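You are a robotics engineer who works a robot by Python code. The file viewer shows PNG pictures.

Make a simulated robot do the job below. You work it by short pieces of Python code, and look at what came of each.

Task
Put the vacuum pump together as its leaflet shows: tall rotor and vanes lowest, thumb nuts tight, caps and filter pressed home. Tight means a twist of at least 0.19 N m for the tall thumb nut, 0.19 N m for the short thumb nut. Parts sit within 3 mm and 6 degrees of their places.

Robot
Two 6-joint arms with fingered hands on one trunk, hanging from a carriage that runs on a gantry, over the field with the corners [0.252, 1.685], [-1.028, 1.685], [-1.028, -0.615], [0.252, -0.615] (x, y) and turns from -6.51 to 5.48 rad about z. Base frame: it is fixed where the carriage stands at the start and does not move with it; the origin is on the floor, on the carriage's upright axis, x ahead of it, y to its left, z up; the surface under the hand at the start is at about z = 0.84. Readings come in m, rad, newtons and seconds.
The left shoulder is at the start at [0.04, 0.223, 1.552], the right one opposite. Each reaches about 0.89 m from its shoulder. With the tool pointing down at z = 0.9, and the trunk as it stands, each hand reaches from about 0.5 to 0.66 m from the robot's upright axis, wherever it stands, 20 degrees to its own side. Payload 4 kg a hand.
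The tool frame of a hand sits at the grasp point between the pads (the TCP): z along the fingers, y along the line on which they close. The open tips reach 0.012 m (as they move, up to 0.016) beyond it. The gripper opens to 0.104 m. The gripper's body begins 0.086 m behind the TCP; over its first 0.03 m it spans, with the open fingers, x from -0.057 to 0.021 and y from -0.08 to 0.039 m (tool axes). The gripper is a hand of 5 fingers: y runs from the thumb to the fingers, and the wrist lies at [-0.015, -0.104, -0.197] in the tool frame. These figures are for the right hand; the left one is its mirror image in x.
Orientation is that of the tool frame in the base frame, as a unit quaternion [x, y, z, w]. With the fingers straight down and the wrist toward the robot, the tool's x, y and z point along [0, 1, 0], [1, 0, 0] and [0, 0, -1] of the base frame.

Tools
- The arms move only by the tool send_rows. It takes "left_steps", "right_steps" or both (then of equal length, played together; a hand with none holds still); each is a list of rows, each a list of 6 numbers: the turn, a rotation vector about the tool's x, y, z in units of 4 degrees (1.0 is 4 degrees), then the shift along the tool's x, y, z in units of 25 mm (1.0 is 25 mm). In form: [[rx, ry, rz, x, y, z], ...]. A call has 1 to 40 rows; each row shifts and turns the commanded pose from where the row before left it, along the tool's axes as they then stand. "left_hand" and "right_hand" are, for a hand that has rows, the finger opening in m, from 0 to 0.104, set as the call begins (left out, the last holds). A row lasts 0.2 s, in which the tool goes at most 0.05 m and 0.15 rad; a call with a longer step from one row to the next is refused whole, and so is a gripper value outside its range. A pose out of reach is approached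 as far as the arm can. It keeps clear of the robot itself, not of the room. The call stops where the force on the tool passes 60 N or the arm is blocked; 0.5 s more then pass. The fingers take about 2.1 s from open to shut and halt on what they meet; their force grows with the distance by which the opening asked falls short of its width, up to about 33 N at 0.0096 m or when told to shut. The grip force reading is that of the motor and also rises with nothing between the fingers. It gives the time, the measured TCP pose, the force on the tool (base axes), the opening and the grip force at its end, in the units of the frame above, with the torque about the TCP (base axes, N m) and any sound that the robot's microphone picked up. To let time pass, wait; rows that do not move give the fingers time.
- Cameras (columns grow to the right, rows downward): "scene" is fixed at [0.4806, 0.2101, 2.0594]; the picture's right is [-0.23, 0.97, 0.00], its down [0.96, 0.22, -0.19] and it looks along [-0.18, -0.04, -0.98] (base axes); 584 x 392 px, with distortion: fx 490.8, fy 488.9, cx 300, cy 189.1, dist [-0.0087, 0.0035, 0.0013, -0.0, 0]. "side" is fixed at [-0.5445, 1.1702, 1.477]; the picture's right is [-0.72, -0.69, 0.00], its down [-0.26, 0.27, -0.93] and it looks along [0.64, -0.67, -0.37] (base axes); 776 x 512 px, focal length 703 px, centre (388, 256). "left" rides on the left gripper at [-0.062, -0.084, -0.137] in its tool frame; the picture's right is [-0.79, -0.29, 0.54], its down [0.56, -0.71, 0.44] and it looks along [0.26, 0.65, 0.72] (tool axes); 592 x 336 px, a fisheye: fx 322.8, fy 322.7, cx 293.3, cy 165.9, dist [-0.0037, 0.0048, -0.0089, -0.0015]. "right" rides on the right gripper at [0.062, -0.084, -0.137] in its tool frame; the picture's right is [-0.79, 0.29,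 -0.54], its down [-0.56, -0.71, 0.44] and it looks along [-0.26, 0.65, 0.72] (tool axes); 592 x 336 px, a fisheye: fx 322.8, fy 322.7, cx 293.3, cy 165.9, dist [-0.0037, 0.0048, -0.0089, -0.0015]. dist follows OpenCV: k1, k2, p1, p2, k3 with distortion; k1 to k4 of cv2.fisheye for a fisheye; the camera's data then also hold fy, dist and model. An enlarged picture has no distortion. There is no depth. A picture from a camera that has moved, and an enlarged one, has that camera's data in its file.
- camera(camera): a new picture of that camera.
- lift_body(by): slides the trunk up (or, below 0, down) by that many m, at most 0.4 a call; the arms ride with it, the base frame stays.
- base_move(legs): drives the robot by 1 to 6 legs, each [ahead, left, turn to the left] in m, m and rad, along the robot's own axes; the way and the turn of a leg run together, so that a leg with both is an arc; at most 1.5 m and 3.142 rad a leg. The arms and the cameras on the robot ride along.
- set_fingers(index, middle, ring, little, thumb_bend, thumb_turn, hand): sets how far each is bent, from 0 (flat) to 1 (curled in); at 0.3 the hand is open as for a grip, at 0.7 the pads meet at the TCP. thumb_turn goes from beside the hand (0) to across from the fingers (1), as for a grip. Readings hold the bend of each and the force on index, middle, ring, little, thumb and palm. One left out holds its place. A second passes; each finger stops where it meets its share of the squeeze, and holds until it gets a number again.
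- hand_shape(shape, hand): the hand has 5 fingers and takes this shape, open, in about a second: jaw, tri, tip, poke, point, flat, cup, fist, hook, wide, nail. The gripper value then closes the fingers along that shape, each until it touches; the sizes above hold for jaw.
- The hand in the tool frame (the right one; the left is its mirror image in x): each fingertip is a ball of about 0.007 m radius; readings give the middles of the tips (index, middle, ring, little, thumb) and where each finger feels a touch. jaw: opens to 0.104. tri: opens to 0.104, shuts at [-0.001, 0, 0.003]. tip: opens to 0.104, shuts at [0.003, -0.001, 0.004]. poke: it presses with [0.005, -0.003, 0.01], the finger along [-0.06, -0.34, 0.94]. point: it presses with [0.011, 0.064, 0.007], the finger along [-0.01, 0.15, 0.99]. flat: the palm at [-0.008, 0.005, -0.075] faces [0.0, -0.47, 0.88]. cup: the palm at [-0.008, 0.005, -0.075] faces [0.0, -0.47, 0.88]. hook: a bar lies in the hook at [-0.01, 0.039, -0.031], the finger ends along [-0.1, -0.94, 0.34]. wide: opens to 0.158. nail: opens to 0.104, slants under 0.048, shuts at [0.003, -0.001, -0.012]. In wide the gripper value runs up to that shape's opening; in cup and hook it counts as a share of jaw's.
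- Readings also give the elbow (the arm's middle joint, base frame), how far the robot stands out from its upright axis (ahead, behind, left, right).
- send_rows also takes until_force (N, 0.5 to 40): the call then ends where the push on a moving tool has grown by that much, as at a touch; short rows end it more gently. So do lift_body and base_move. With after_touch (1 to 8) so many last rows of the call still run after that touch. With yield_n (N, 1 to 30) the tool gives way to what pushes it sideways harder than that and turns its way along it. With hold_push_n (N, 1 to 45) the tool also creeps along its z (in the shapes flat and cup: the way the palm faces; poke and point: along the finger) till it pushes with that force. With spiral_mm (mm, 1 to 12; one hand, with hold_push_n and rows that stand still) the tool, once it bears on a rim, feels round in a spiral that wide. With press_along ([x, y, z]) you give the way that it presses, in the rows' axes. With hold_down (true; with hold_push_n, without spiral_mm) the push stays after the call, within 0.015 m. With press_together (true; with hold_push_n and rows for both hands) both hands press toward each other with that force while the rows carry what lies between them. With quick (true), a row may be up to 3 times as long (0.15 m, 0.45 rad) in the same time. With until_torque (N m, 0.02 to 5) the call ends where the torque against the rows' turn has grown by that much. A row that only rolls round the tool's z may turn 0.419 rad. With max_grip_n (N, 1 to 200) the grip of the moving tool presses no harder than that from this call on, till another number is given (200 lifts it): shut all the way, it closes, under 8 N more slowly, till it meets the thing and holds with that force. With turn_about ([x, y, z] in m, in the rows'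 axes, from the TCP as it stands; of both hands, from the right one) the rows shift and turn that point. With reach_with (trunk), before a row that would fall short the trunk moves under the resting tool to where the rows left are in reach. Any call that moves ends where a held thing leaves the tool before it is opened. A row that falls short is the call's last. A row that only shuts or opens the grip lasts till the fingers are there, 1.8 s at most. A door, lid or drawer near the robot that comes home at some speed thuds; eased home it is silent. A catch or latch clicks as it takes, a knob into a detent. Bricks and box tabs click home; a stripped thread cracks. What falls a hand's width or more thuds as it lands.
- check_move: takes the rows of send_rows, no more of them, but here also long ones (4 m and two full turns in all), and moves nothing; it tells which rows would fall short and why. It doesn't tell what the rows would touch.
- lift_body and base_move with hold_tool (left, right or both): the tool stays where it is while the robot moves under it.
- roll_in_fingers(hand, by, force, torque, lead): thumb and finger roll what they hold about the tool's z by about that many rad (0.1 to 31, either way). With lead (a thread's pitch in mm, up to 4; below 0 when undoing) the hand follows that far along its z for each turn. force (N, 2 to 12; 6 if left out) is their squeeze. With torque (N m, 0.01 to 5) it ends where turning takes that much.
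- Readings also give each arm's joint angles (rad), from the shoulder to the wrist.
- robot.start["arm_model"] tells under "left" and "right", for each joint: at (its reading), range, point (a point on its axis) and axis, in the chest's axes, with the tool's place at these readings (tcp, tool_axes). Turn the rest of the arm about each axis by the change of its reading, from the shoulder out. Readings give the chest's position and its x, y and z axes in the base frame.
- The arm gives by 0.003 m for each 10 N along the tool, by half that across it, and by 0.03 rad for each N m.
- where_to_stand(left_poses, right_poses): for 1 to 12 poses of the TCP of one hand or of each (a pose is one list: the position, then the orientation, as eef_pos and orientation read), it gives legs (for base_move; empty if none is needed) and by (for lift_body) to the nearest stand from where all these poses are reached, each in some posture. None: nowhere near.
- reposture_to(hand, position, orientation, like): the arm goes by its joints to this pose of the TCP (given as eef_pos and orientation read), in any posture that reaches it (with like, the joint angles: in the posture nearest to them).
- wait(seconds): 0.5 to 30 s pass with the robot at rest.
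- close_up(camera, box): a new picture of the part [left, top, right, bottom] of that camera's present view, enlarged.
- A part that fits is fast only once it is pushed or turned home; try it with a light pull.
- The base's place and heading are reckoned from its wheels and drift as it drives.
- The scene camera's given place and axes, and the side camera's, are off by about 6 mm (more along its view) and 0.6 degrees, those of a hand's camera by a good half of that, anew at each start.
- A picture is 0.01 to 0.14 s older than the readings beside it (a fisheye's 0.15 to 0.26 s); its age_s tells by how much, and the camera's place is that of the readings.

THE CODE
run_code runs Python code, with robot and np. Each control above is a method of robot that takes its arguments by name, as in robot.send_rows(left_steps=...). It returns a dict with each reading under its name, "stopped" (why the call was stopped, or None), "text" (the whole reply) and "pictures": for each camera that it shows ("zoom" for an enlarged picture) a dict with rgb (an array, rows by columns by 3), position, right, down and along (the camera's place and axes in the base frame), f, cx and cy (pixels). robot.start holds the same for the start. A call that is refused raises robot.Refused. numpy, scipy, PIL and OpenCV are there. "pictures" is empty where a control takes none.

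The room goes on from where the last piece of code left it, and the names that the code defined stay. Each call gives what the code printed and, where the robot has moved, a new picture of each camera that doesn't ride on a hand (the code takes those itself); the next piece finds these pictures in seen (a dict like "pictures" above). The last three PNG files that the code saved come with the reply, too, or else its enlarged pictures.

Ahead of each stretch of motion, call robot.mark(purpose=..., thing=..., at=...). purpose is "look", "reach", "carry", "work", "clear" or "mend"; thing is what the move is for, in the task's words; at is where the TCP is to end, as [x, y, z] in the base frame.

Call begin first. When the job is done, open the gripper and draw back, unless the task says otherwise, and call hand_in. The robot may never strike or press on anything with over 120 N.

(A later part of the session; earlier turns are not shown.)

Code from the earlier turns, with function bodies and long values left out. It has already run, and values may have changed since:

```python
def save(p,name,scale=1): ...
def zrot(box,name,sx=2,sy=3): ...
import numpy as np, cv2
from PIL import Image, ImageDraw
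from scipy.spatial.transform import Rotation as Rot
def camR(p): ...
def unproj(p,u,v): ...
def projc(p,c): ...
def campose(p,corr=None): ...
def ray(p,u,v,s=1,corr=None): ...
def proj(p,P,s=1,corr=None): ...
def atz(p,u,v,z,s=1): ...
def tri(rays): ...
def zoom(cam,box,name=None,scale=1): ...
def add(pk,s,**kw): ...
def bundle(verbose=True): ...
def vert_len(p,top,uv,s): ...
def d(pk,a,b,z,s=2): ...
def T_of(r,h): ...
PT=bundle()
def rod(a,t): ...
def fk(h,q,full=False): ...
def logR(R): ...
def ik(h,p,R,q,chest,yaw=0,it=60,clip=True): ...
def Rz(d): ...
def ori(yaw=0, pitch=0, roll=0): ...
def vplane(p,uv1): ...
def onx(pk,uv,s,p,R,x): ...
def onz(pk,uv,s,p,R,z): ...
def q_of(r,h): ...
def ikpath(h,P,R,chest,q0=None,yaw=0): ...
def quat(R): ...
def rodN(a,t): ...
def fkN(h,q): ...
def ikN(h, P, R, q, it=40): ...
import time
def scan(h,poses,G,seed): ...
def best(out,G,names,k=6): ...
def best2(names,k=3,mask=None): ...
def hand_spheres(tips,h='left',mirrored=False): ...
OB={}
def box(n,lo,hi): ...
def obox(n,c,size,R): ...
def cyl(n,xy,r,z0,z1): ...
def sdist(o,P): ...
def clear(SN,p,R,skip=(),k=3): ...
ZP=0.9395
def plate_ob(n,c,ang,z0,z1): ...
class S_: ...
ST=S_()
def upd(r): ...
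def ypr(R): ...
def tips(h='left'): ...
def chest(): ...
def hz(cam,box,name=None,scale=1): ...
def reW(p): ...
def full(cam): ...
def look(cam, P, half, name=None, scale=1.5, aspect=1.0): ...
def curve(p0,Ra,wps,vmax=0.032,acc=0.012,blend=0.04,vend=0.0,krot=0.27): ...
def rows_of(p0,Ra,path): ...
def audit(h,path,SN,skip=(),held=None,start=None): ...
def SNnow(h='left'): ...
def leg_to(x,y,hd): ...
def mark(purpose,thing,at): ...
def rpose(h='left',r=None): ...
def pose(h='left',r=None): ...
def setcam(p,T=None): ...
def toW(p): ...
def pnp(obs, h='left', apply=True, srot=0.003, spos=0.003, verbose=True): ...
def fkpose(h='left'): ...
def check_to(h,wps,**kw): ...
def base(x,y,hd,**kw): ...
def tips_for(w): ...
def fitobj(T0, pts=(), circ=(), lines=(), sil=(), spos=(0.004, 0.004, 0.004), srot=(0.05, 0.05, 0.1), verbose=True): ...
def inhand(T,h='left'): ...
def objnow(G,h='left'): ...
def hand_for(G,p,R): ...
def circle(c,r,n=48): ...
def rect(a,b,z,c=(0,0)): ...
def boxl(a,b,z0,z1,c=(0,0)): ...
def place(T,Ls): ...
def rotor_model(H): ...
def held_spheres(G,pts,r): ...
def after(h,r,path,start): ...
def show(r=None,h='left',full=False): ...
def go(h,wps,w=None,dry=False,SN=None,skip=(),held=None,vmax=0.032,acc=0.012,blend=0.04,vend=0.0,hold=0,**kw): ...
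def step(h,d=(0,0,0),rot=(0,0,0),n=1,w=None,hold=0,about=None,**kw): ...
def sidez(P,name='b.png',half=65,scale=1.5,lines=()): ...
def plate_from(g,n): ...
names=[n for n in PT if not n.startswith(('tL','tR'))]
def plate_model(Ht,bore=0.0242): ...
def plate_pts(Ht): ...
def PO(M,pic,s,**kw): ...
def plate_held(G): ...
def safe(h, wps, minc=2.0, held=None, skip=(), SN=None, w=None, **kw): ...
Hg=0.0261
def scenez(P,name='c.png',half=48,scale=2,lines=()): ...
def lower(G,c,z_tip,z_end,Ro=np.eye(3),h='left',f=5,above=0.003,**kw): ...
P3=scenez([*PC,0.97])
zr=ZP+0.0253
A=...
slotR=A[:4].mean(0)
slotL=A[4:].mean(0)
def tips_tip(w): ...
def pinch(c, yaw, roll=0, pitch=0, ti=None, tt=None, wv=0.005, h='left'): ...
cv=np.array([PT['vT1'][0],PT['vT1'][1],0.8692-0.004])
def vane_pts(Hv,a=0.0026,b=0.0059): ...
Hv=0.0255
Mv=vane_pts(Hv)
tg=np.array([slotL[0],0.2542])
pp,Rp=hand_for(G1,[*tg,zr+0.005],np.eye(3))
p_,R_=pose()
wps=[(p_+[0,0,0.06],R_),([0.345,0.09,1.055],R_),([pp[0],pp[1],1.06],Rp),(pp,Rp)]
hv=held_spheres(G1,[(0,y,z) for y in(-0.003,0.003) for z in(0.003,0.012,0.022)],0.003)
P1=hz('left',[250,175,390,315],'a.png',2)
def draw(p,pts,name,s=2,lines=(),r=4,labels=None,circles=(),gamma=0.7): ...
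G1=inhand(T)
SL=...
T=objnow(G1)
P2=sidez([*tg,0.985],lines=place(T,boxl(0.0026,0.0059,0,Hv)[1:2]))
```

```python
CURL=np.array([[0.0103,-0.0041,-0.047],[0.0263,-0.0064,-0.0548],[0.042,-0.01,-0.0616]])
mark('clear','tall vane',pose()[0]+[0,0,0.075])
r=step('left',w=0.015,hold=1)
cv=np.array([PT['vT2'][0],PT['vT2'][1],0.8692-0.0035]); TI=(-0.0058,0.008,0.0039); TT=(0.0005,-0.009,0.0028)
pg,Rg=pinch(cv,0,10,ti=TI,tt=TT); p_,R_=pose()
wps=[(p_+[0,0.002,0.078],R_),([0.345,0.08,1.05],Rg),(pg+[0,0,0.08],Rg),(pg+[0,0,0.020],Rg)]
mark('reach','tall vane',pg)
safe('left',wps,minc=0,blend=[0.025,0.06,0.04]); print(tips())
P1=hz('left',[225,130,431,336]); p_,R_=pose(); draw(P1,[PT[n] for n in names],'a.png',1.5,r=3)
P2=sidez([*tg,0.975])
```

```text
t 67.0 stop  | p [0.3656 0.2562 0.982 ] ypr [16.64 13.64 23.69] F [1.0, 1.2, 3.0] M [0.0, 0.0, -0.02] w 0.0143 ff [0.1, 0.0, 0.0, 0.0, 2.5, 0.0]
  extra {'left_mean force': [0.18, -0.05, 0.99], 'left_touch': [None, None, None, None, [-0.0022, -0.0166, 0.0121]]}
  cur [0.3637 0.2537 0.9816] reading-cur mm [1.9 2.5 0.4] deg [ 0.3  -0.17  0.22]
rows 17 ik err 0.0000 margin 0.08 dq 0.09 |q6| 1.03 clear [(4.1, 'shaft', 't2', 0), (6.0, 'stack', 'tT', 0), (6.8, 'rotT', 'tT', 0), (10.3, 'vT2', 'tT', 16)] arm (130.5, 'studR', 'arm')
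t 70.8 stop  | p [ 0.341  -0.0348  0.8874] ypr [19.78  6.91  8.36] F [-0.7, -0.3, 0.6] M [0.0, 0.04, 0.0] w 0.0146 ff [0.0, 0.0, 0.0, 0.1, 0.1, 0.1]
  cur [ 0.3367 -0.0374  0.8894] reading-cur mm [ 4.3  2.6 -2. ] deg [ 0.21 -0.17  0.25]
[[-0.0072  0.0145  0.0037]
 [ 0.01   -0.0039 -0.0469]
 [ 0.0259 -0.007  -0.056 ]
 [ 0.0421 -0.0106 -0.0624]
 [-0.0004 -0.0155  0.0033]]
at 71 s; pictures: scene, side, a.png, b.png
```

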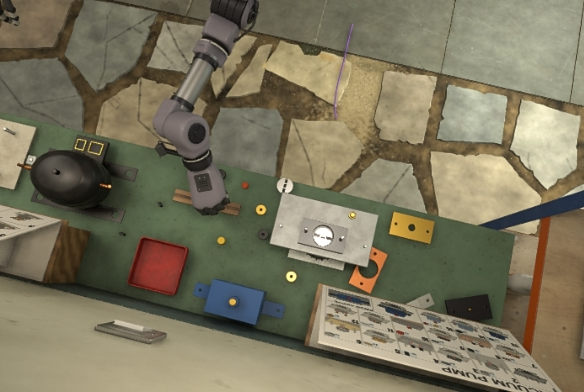

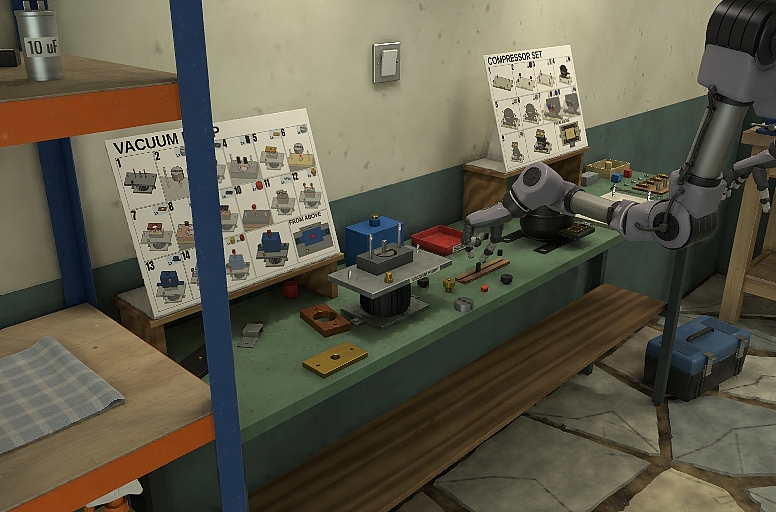

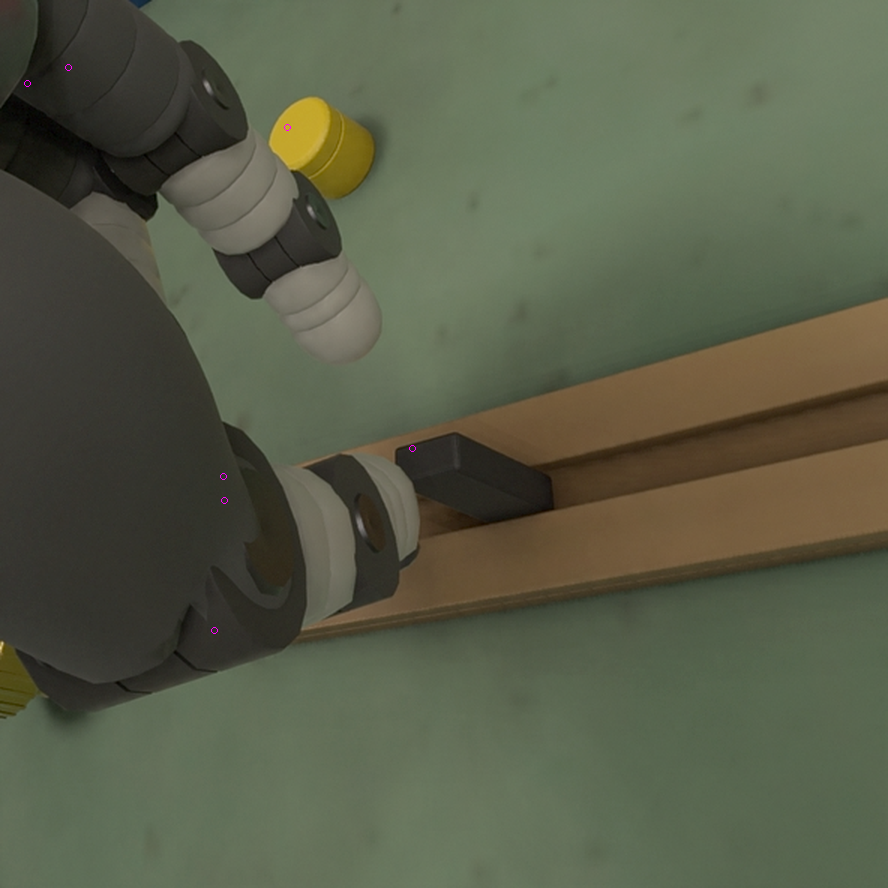

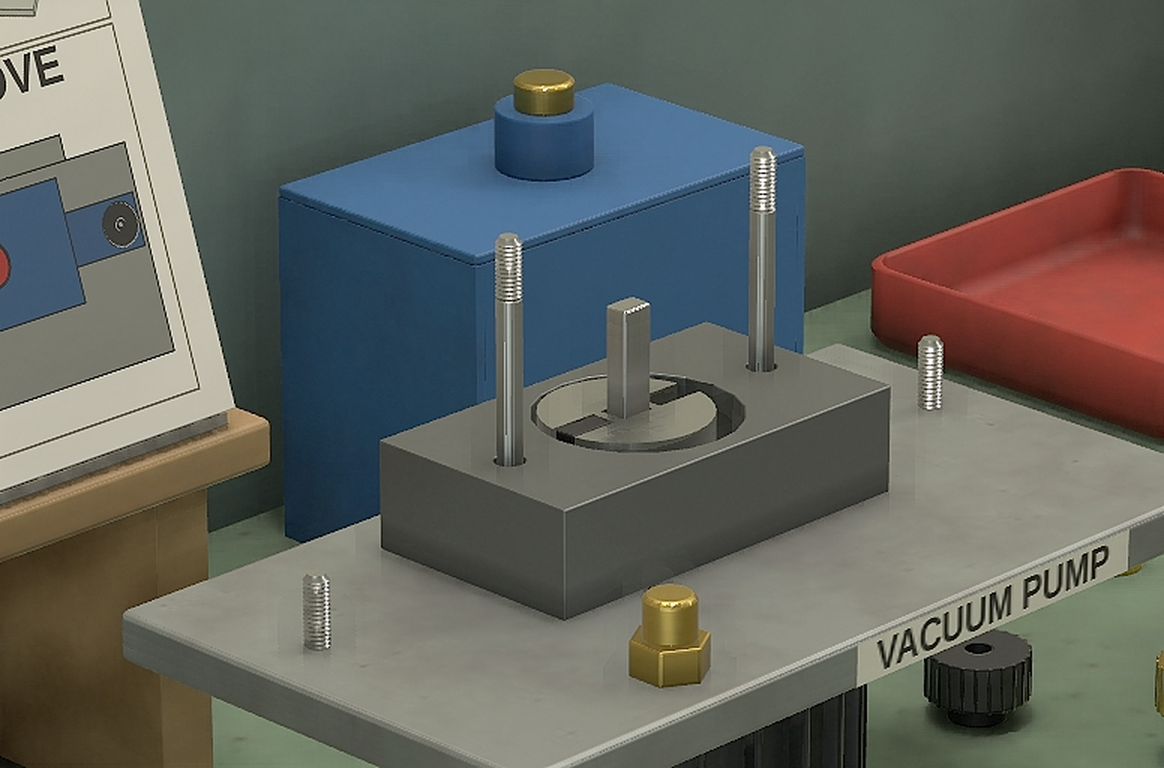

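```python
ST.tw=ST.tw+np.array([-0.001,-0.0015,0.0007])
def resync(h='left',k=0.7):
    rp,rR=rpose(h); p,R=pose(h); ST.cur[h]=(p+(rp-p)*k,Rot.from_rotvec(0.5*logR(rR@R.T)).as_matrix()@R)
resync()
pnp([(P1,1.5,dict(vT2=(430,456),ycap=(300,132)))],spos=0.0012,srot=0.002)
r=go('left',[(pg+[0,0,0.011],Rg),(pg,Rg)],vmax=0.008,acc=0.004,blend=0.006)
r=step('left',w=0.0,max_grip_n=6,hold=2); print(tips(),r['left_finger_force'])
P1=hz('left',[250,180,370,300]); draw(P1,[],'a.png',1.2); P2=sidez(cv,name='b.png',scale=1)
```

```text
pnp shift mm [-0.65  1.67  1.69] deg [ 0.01 -0.01 -0.02] vs reading [-1.6  1.3  2.1] [-0.09  0.07 -0.14] [('vT2', 0.18), ('ycap', 0.11)]
t 72.2 stop  | p [ 0.3381 -0.0374  0.8667] ypr [19.78  6.91  8.36] F [-0.8, 0.1, -0.1] M [-0.01, 0.0, 0.01] w 0.0146 ff [0.0, 0.0, 0.0, 0.1, 0.0, 0.1]
  cur [ 0.3367 -0.0374  0.8694] reading-cur mm [ 1.4  0.  -2.7] deg [ 0.21 -0.17  0.25]
t 73.7 stop  | p [ 0.3386 -0.0374  0.867 ] ypr [19.78  6.91  8.36] F [0.3, 0.5, -0.4] M [0.0, -0.01, -0.03] w 0.0002 ff [6.6, 0.0, 0.0, 0.0, 6.3, 0.0]
  extra {'left_mean force': [0.08, -0.08, 0.06], 'left_touch': [[-0.0035, 0.0012, 0.0039], None, None, None, [-0.0006, -0.0044, 0.0031]]}
  cur [ 0.3367 -0.0374  0.8694] reading-cur mm [ 1.9  0.  -2.4] deg [ 0.21 -0.17  0.25]
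[[-0.0061  0.006   0.0044]
 [ 0.0098 -0.0046 -0.0536]
 [ 0.0257 -0.0063 -0.0607]
 [ 0.042  -0.0097 -0.0658]
 [ 0.0013 -0.0091  0.004 ]] 5.4
at 74 s; pictures: scene, side, a.png, b.png
```

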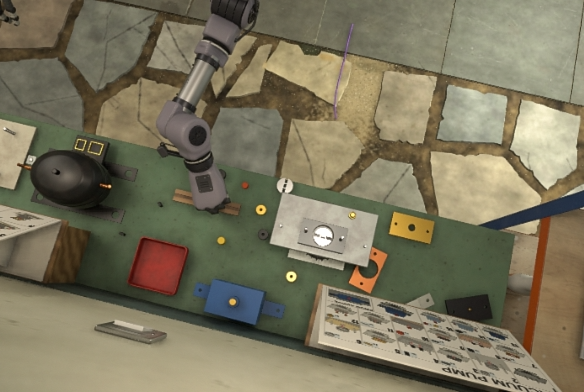

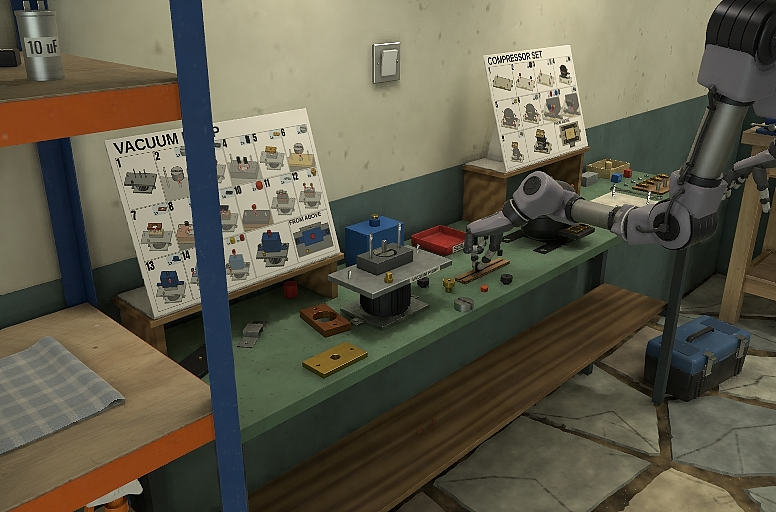

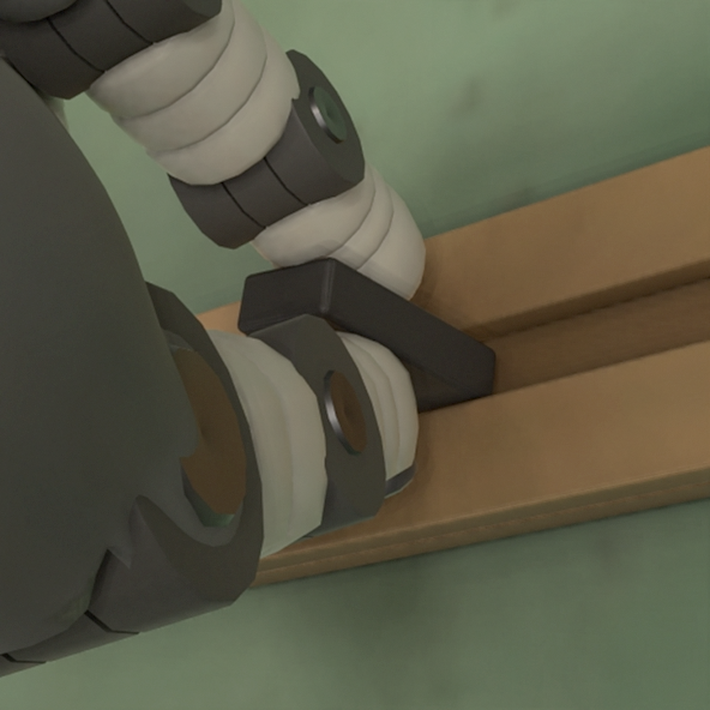

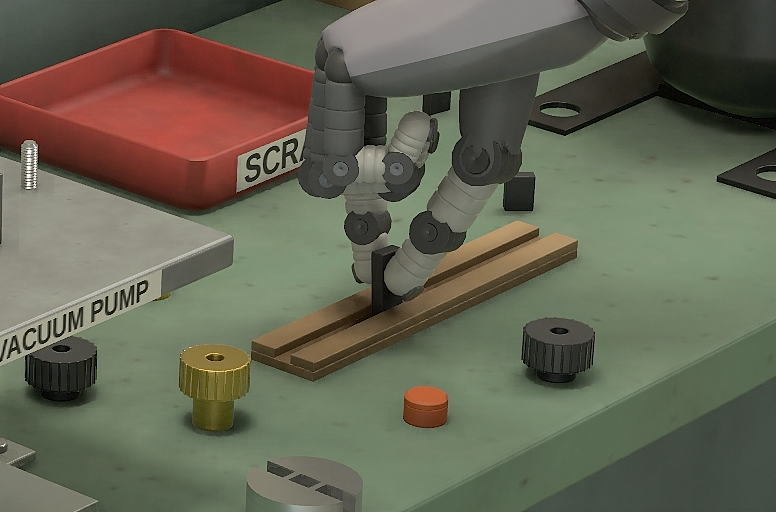

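```python
Hv=0.0248; Mv=vane_pts(Hv)
G1=inhand((np.array([cv[0]+0.0,cv[1],0.8692-Hv+0.001]),np.eye(3))); OB.pop('vT2')
tg=np.array([slotR[0],0.2255])
pp,Rp=hand_for(G1,[*tg,zr+0.006],np.eye(3)); p_,R_=pose()
wps=[(p_+[0,0,0.06],R_),([0.345,0.07,1.055],R_),([pp[0],pp[1],1.06],Rp),(pp,Rp)]
hv=held_spheres(G1,[(0,y,z) for y in(-0.003,0.003) for z in(0.003,0.012,0.022)],0.003)
mark('carry','tall vane',pp+[0,0,-0.014])
safe('left',wps,held=hv,skip=['vrack','table'],blend=[0.04,0.05,0.02]); print(tips())
P1=hz('left',[250,165,400,315]); draw(P1,[PT[n] for n in('tallR','shaft','sRfi','sRbi','sRfo','sRbo','stFL','stFR','stBR','shortL')],'a.png',2); P2=sidez([*tg,0.985])
```

```text
rows 16 ik err 0.0000 margin 0.09 dq 0.12 |q6| 0.99 clear [(3.1, 'shaft', 'tT', 15), (5.2, 'stack', 'held', 15), (6.0, 'rotT', 'held', 15), (6.5, 'studR', 't1', 15)] arm (146.1, 'studR', 'arm')
t 77.3 stop  | p [0.3644 0.2269 0.9928] ypr [19.64  6.64  8.33] F [0.4, 0.7, 1.4] M [0.0, -0.02, 0.01] w 0.0002 ff [6.7, 0.0, 0.0, 0.0, 6.7, 0.0]
  extra {'left_touch': [[-0.0037, 0.0028, 0.004], None, None, None, [-0.0015, -0.0036, 0.0028]]}
  cur [0.3655 0.2275 0.9948] reading-cur mm [-1.1 -0.6 -2. ] deg [0.09 0.07 0.11]
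[[-0.0064  0.0063  0.0041]
 [ 0.0099 -0.0017 -0.0586]
 [ 0.0269 -0.0038 -0.0659]
 [ 0.043  -0.0072 -0.0711]
 [-0.0002 -0.0086  0.0036]]
at 77 s; pictures: scene, side, a.png, b.png
```

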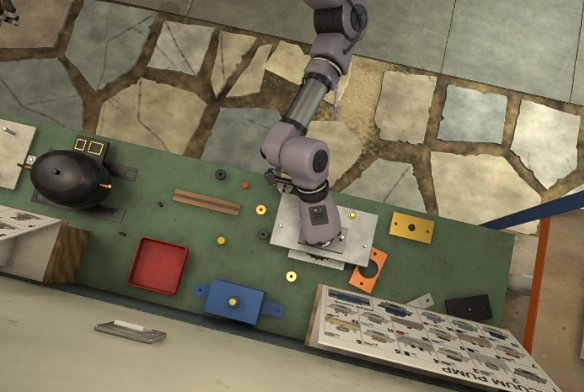

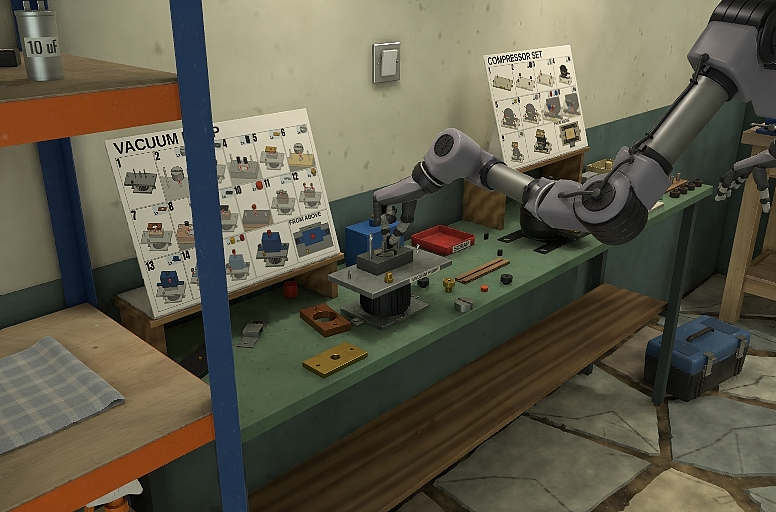

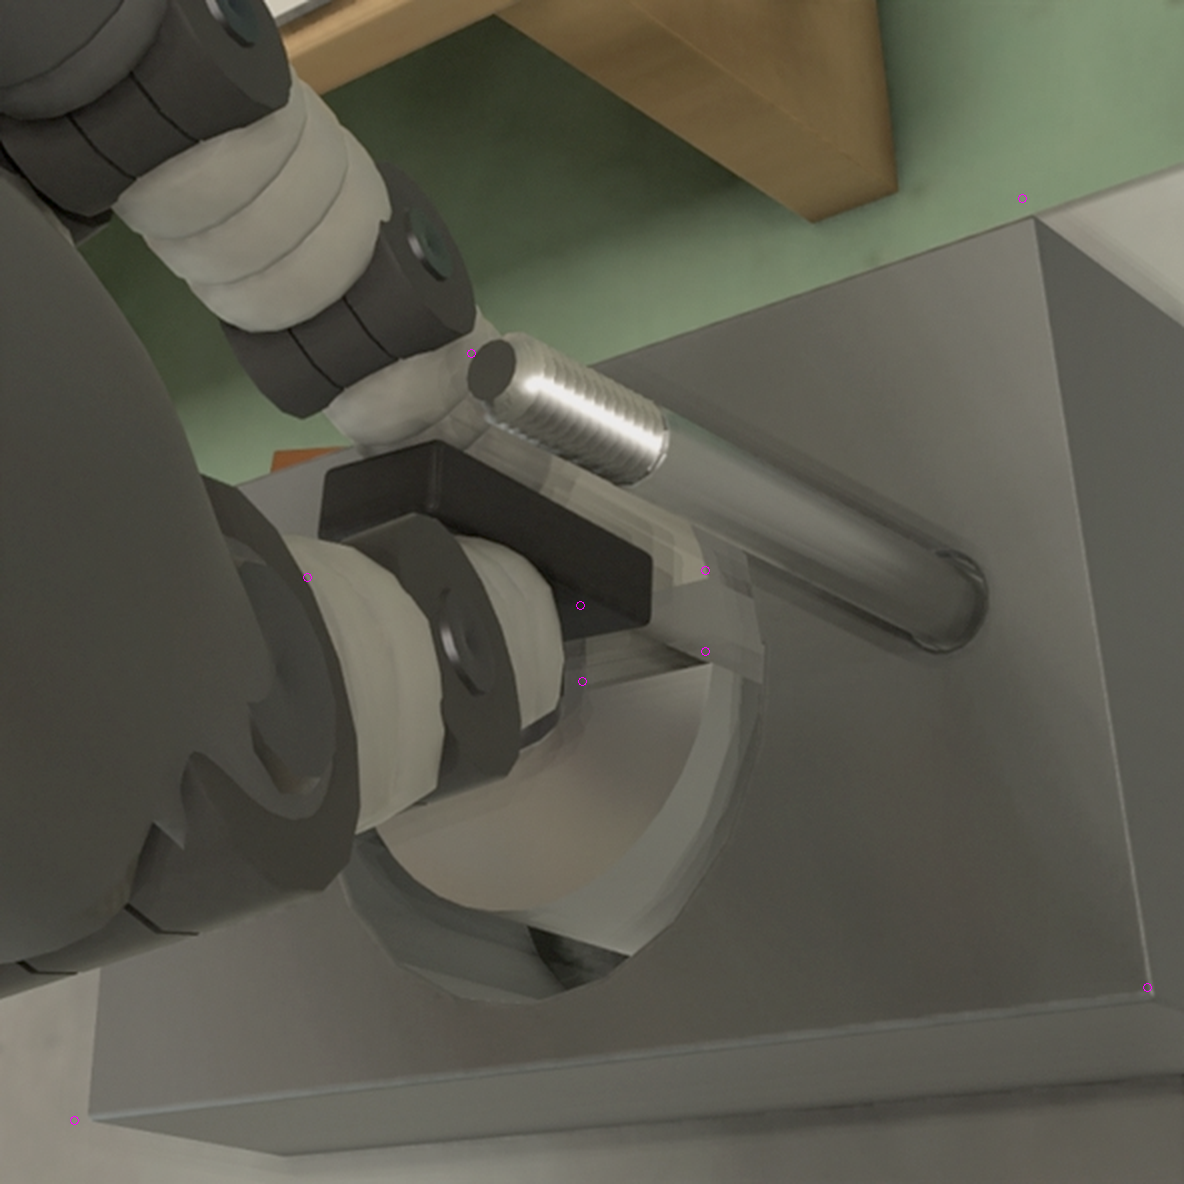

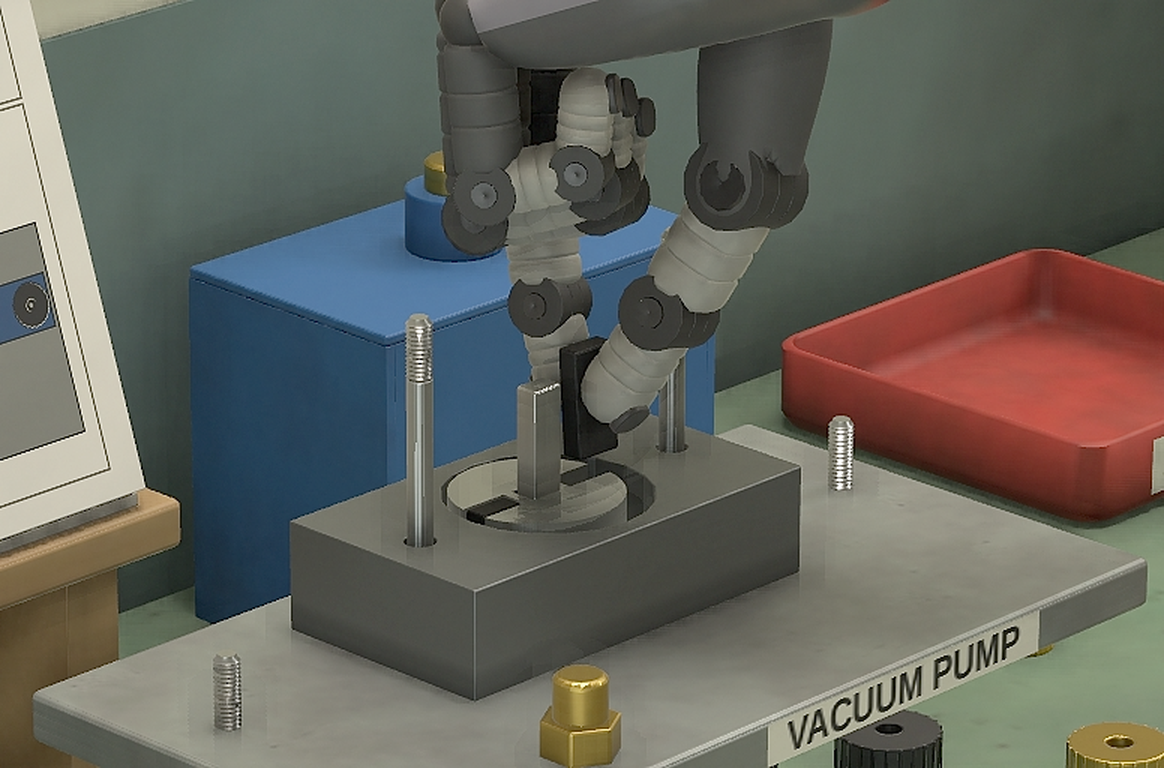

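```python
pnp([(P1,2,dict(tallR=(492,370),stBR=(1034,217),stFR=(1153,995),stFL=(90,1115),sRfo=(712,663),sRbo=(708,577)))],spos=0.002)
T=fitobj(objnow(G1),pts=PO(Mv,P1,2,BR=(439,439),BL=(325,468),FL=(318,533),FRb=(651,623),BRb=(652,553))+PO(Mv,P2,1.5,BL=(559,349),FL=(577,356),BLb=(564,455),FLb=(581,461),BR=(595,337),FRb=(617,447)))
G1=inhand(T); print(clear(SNnow(),*hand_for(G1,[0.3662,0.2257,zr-0.008],np.eye(3)),k=5))
```

```text
pnp shift mm [-0.32 -1.02  2.8 ] deg [-0.1  -0.01  0.19] vs reading [ 0.8 -0.4  4.8] [-0.19 -0.08  0.08] [('tallR', 0.15), ('stBR', 0.39), ('stFR', 0.15), ('stFL', 0.37), ('sRfo', 0.32), ('sRbo', 0.59)]
fit p [0.3645 0.2263 0.9721] rot deg [ 1.12  4.29 11.63] sd [0.22 0.21 0.13] [0.66 0.68 1.41] res [1.7 3.9 3.8 1.4 1.5 0.7 1.1 0.7 0.7 2.4 2. ]
[(3.6, 'stack', 'tT'), (3.7, 'shaft', 'tT'), (4.4, 'rotT', 'tT'), (9.7, 'studR', 't1'), (10.5, 'studL', 'l1')]
at 77 s; pictures: none, as the robot has not moved
```

```python
p_,R_=pose()
draw(P1,[],'a.png',1.5,lines=place(T,boxl(0.0026,0.0059,0,Hv))+SL,circles=[(p_+R_@t,0.007) for t in tips()[[0,4]]]); draw(P2,[],'b.png',1.5,lines=place(T,boxl(0.0026,0.0059,0,Hv))+SL,circles=[(p_+R_@t,0.007) for t in tips()[[0,4]]])
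Ta=fitobj(objnow(G1),pts=PO(Mv,P1,2,BR=(439,439),BL=(325,468),FL=(318,533),FRb=(651,623),BRb=(652,553)),srot=(.3,.3,.3))
Tb=fitobj(objnow(G1),pts=PO(Mv,P2,1.5,BL=(559,349),FL=(577,356),BLb=(564,455),FLb=(581,461),BR=(595,337),FRb=(617,447)),srot=(.3,.3,.3))
```

```text
fit p [0.366  0.2251 0.975 ] rot deg [-1.77  3.63 -4.46] sd [0.6  0.96 1.3 ] [1.1  0.78 1.33] res [0.  0.1 0.1 0.3 0.2]
fit p [0.3633 0.2259 0.9717] rot deg [-0.22  2.98  1.2 ] sd [2.45 2.55 1.36] [0.68 0.85 1.07] res [0.3 0.3 0.2 0.1 0.1 0.1]
at 77 s; pictures: a.png, b.png
```

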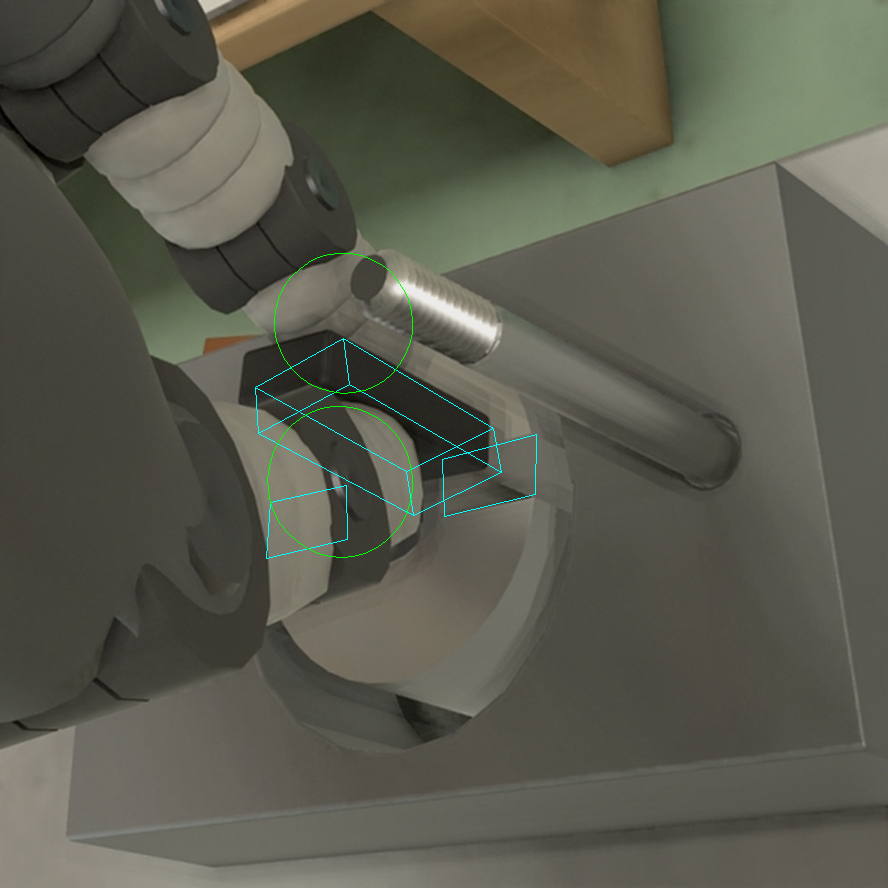

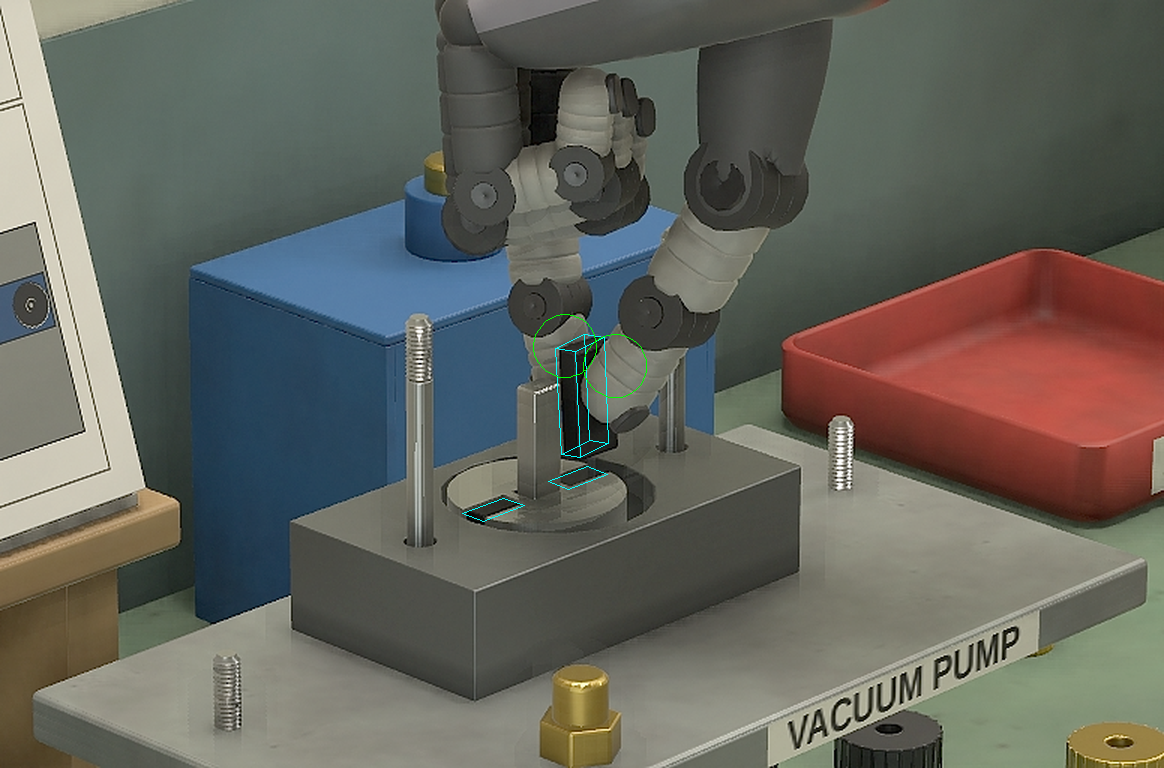

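```python
time.sleep(0.6)
ST.cur.pop('left'); P1=hz('left',[250,165,400,315]); print(P1['age_s']); draw(P1,[PT[n] for n in('tallR','shaft','sRfi','sRbi','sRfo','sRbo','stFL','stFR','stBR','shortL')],'a.png',2)
```

```text
0.248
at 77 s; pictures: a.png
```

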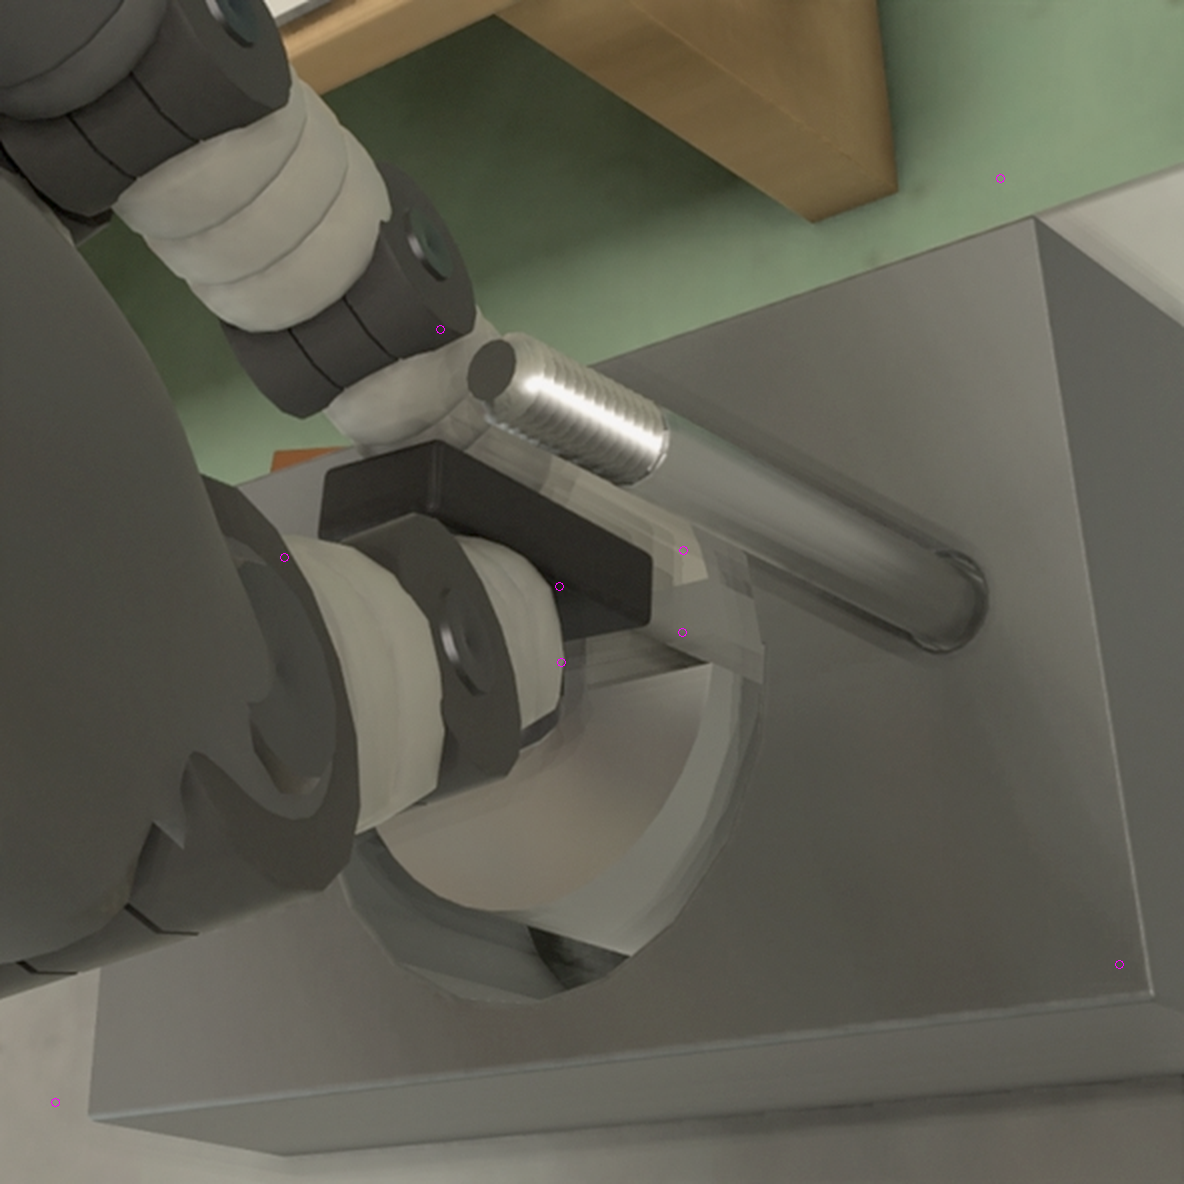

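```python
r=upd(robot.wait(seconds=0.5)); show(r)
P1=hz('left',[250,165,400,315]); draw(P1,[PT[n] for n in('tallR','shaft','sRfi','sRbi','sRfo','sRbo','stFL','stFR','stBR','shortL')],'a.png',2)
p_,R_=pose(); P2=sidez([*tg,0.985],name=None); draw(P2,[],'b.png',1.5,circles=[(p_+R_@t,0.007) for t in tips()[[0,4]]])
```

```text
t 77.8 stop  | p [0.3646 0.227  0.9933] ypr [19.64  6.64  8.33] F [1.1, 0.0, -0.3] M [0.03, 0.01, 0.02] w 0.0002 ff [6.8, 0.0, 0.0, 0.1, 6.7, 0.1]
  extra {'left_mean force': [-0.02, -0.05, -0.09], 'left_touch': [[-0.0046, 0.0017, 0.0044], None, None, None, [-0.0019, -0.0042, 0.0023]]}
at 78 s; pictures: scene, side, a.png, b.png
```

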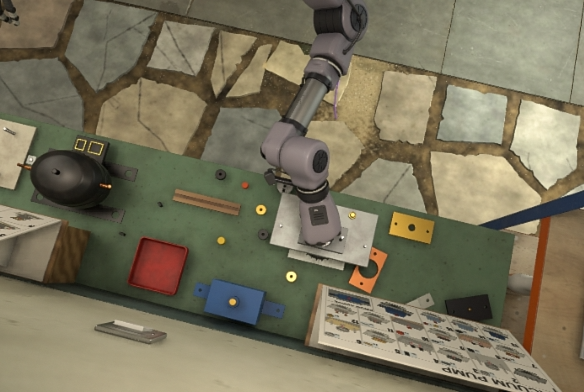

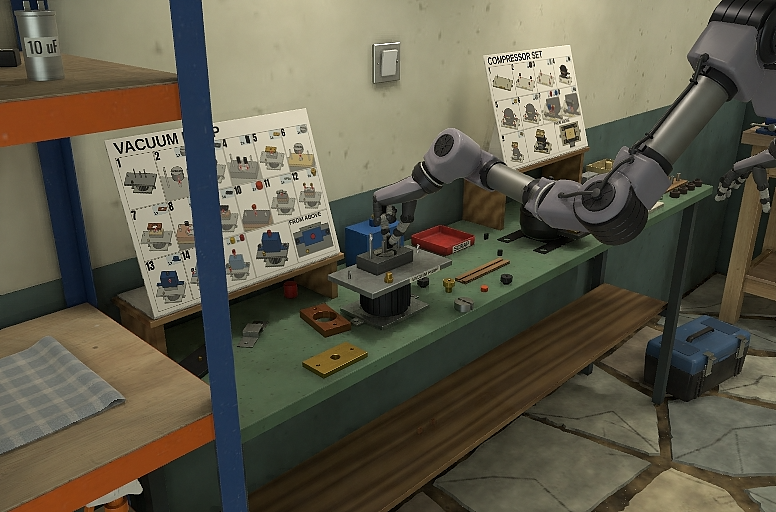

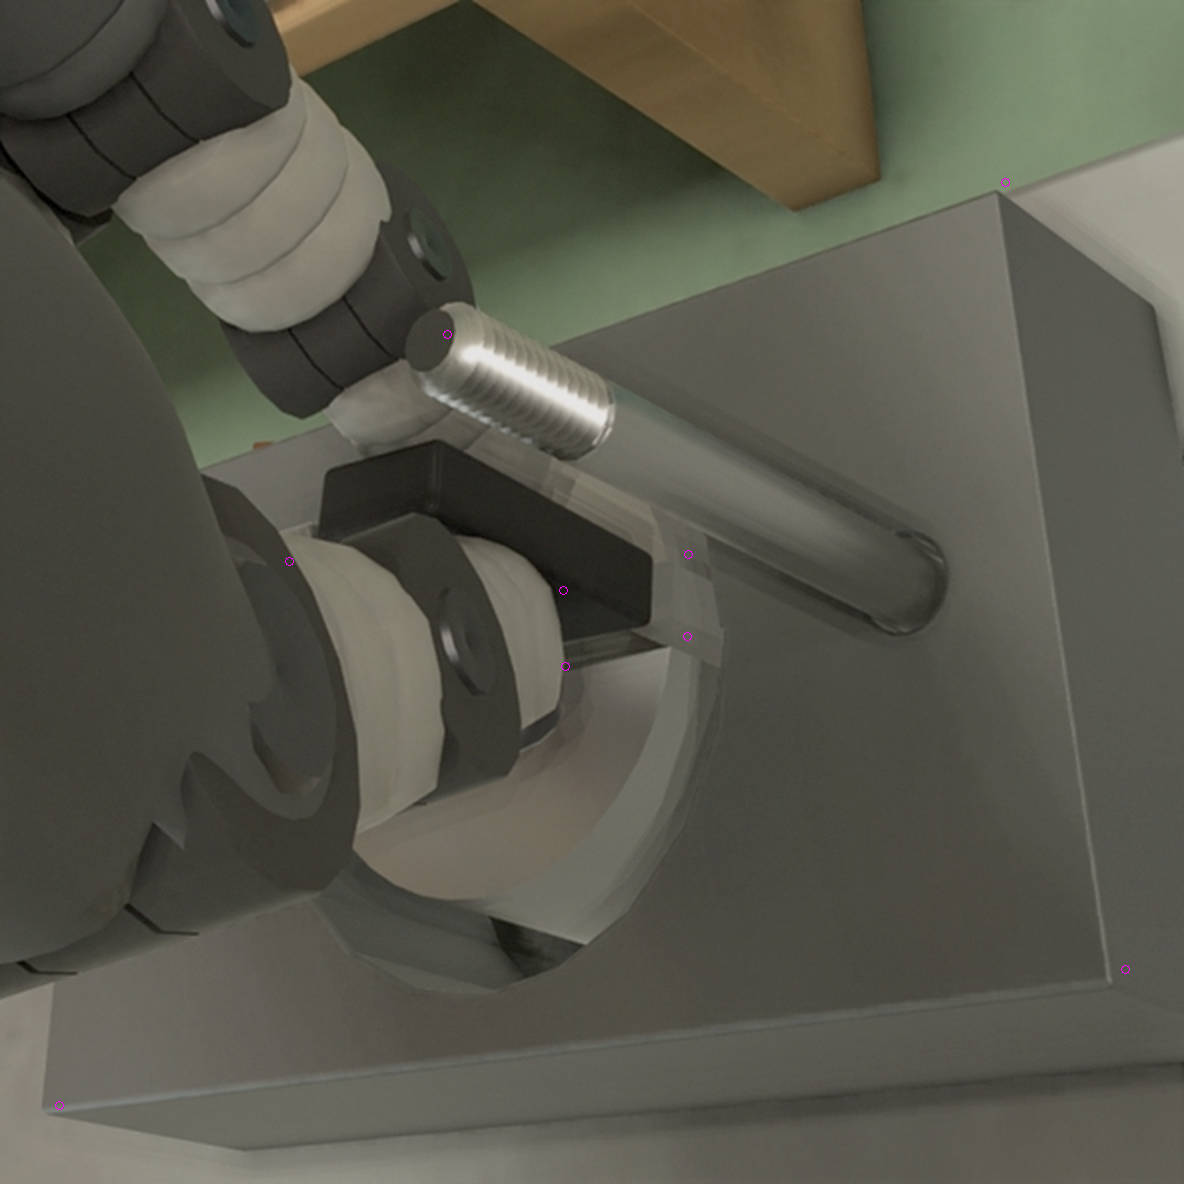

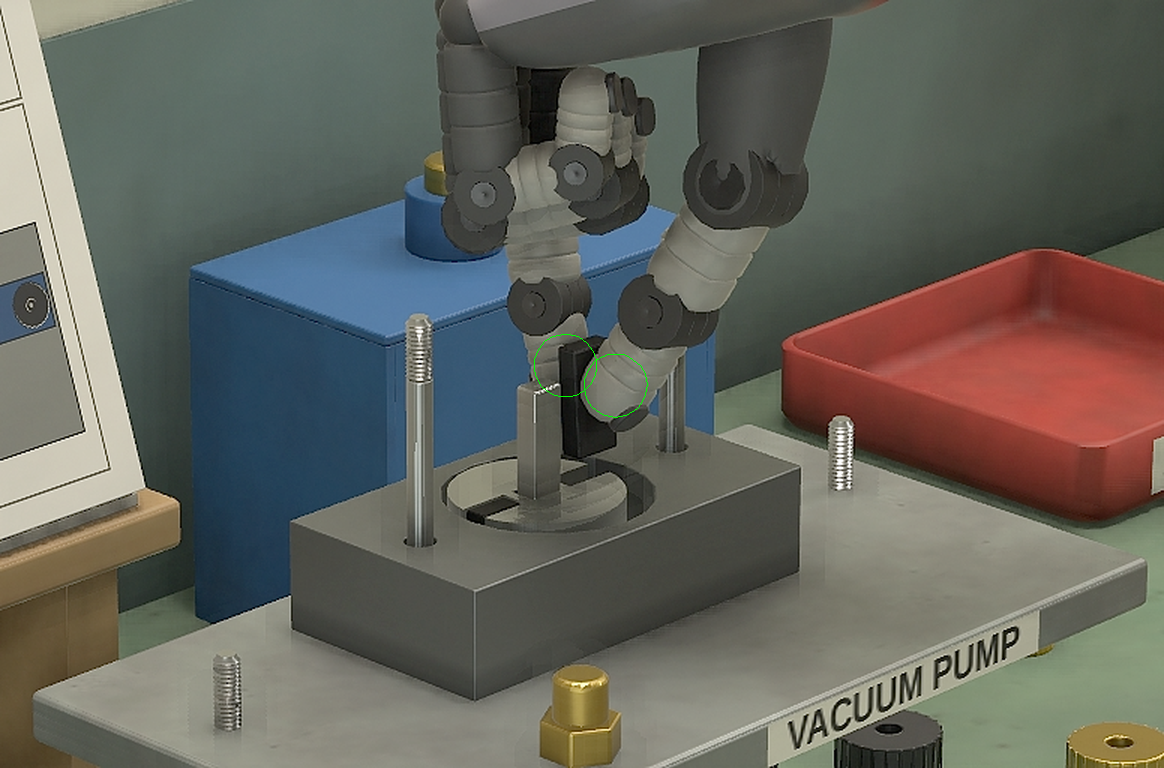

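```python
pnp([(P1,2,dict(tallR=(430,339),stBR=(998,191),stFR=(1111,983),stFL=(43,1110),sRfo=(671,647),sRbo=(669,562)))],spos=0.002)
T=fitobj(objnow(G1),pts=PO(Mv,P1,2,BR=(439,439),BL=(325,468),FL=(318,533),FRb=(651,623),BRb=(652,553))+PO(Mv,P2,1.5,BL=(559,348),FL=(576,355),BLb=(563,454),FLb=(580,460),BR=(594,336),FRb=(616,446)))
G1=inhand(T); print(clear(SNnow(),*hand_for(G1,[0.3662,0.2257,zr-0.007],np.eye(3)),k=4))
assert abs(T[0][0]-0.3662)<0.004 and np.degrees(np.linalg.norm(logR(T[1])))<8
r=lower(G1,(0.3662,0.2257),zr,zr-0.004,f=2.5,above=0.002)
T=objnow(G1); P2=sidez([*tg,0.985],lines=place(T,boxl(0.0026,0.0059,0,Hv)[1:2]))
```

```text
pnp shift mm [ 0.78 -0.53 -1.21] deg [-0.11 -0.08  0.11] vs reading [ 0.8 -0.5 -1.2] [-0.11 -0.08  0.11] [('tallR', 0.23), ('stBR', 0.35), ('stFR', 0.14), ('stFL', 0.22), ('sRfo', 0.3), ('sRbo', 0.44)]
fit p [0.3652 0.2241 0.971 ] rot deg [ 0.19  3.81 -0.65] sd [0.13 0.14 0.08] [0.48 0.45 0.91] res [0.5 0.4 0.4 0.2 0.2 0.3 0.5 0.1 0.2 0.3 0.1]
[(0.2, 'stack', 'tT'), (1.0, 'rotT', 'tT'), (3.5, 'shaft', 'tT'), (5.7, 'studR', 't1')]
t 80.9 stop stopped in row 12 (left hand): the force on the tool changed by as much as was asked; the commanded pose now lies on the row's line, as far along as t | p [0.3648 0.2285 0.9822] ypr [20.53 10.4   6.8 ] F [0.3, -0.3, 0.3] M [0.0, 0.01, 0.01] w 0.0003 ff [7.0, 0.1, 0.0, 0.0, 7.3, 0.0]
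  extra {'left_touch': [[-0.0042, 0.0015, 0.0042], None, None, None, [-0.0019, -0.0046, 0.0038]]}
  cur [0.365  0.2281 0.9822] reading-cur mm [-0.2  0.4  0. ] deg [ 0.17 -0.16 -0.1 ]
  object at [0.3662 0.2257 0.9611]
at 81 s; pictures: scene, side, b.png
```

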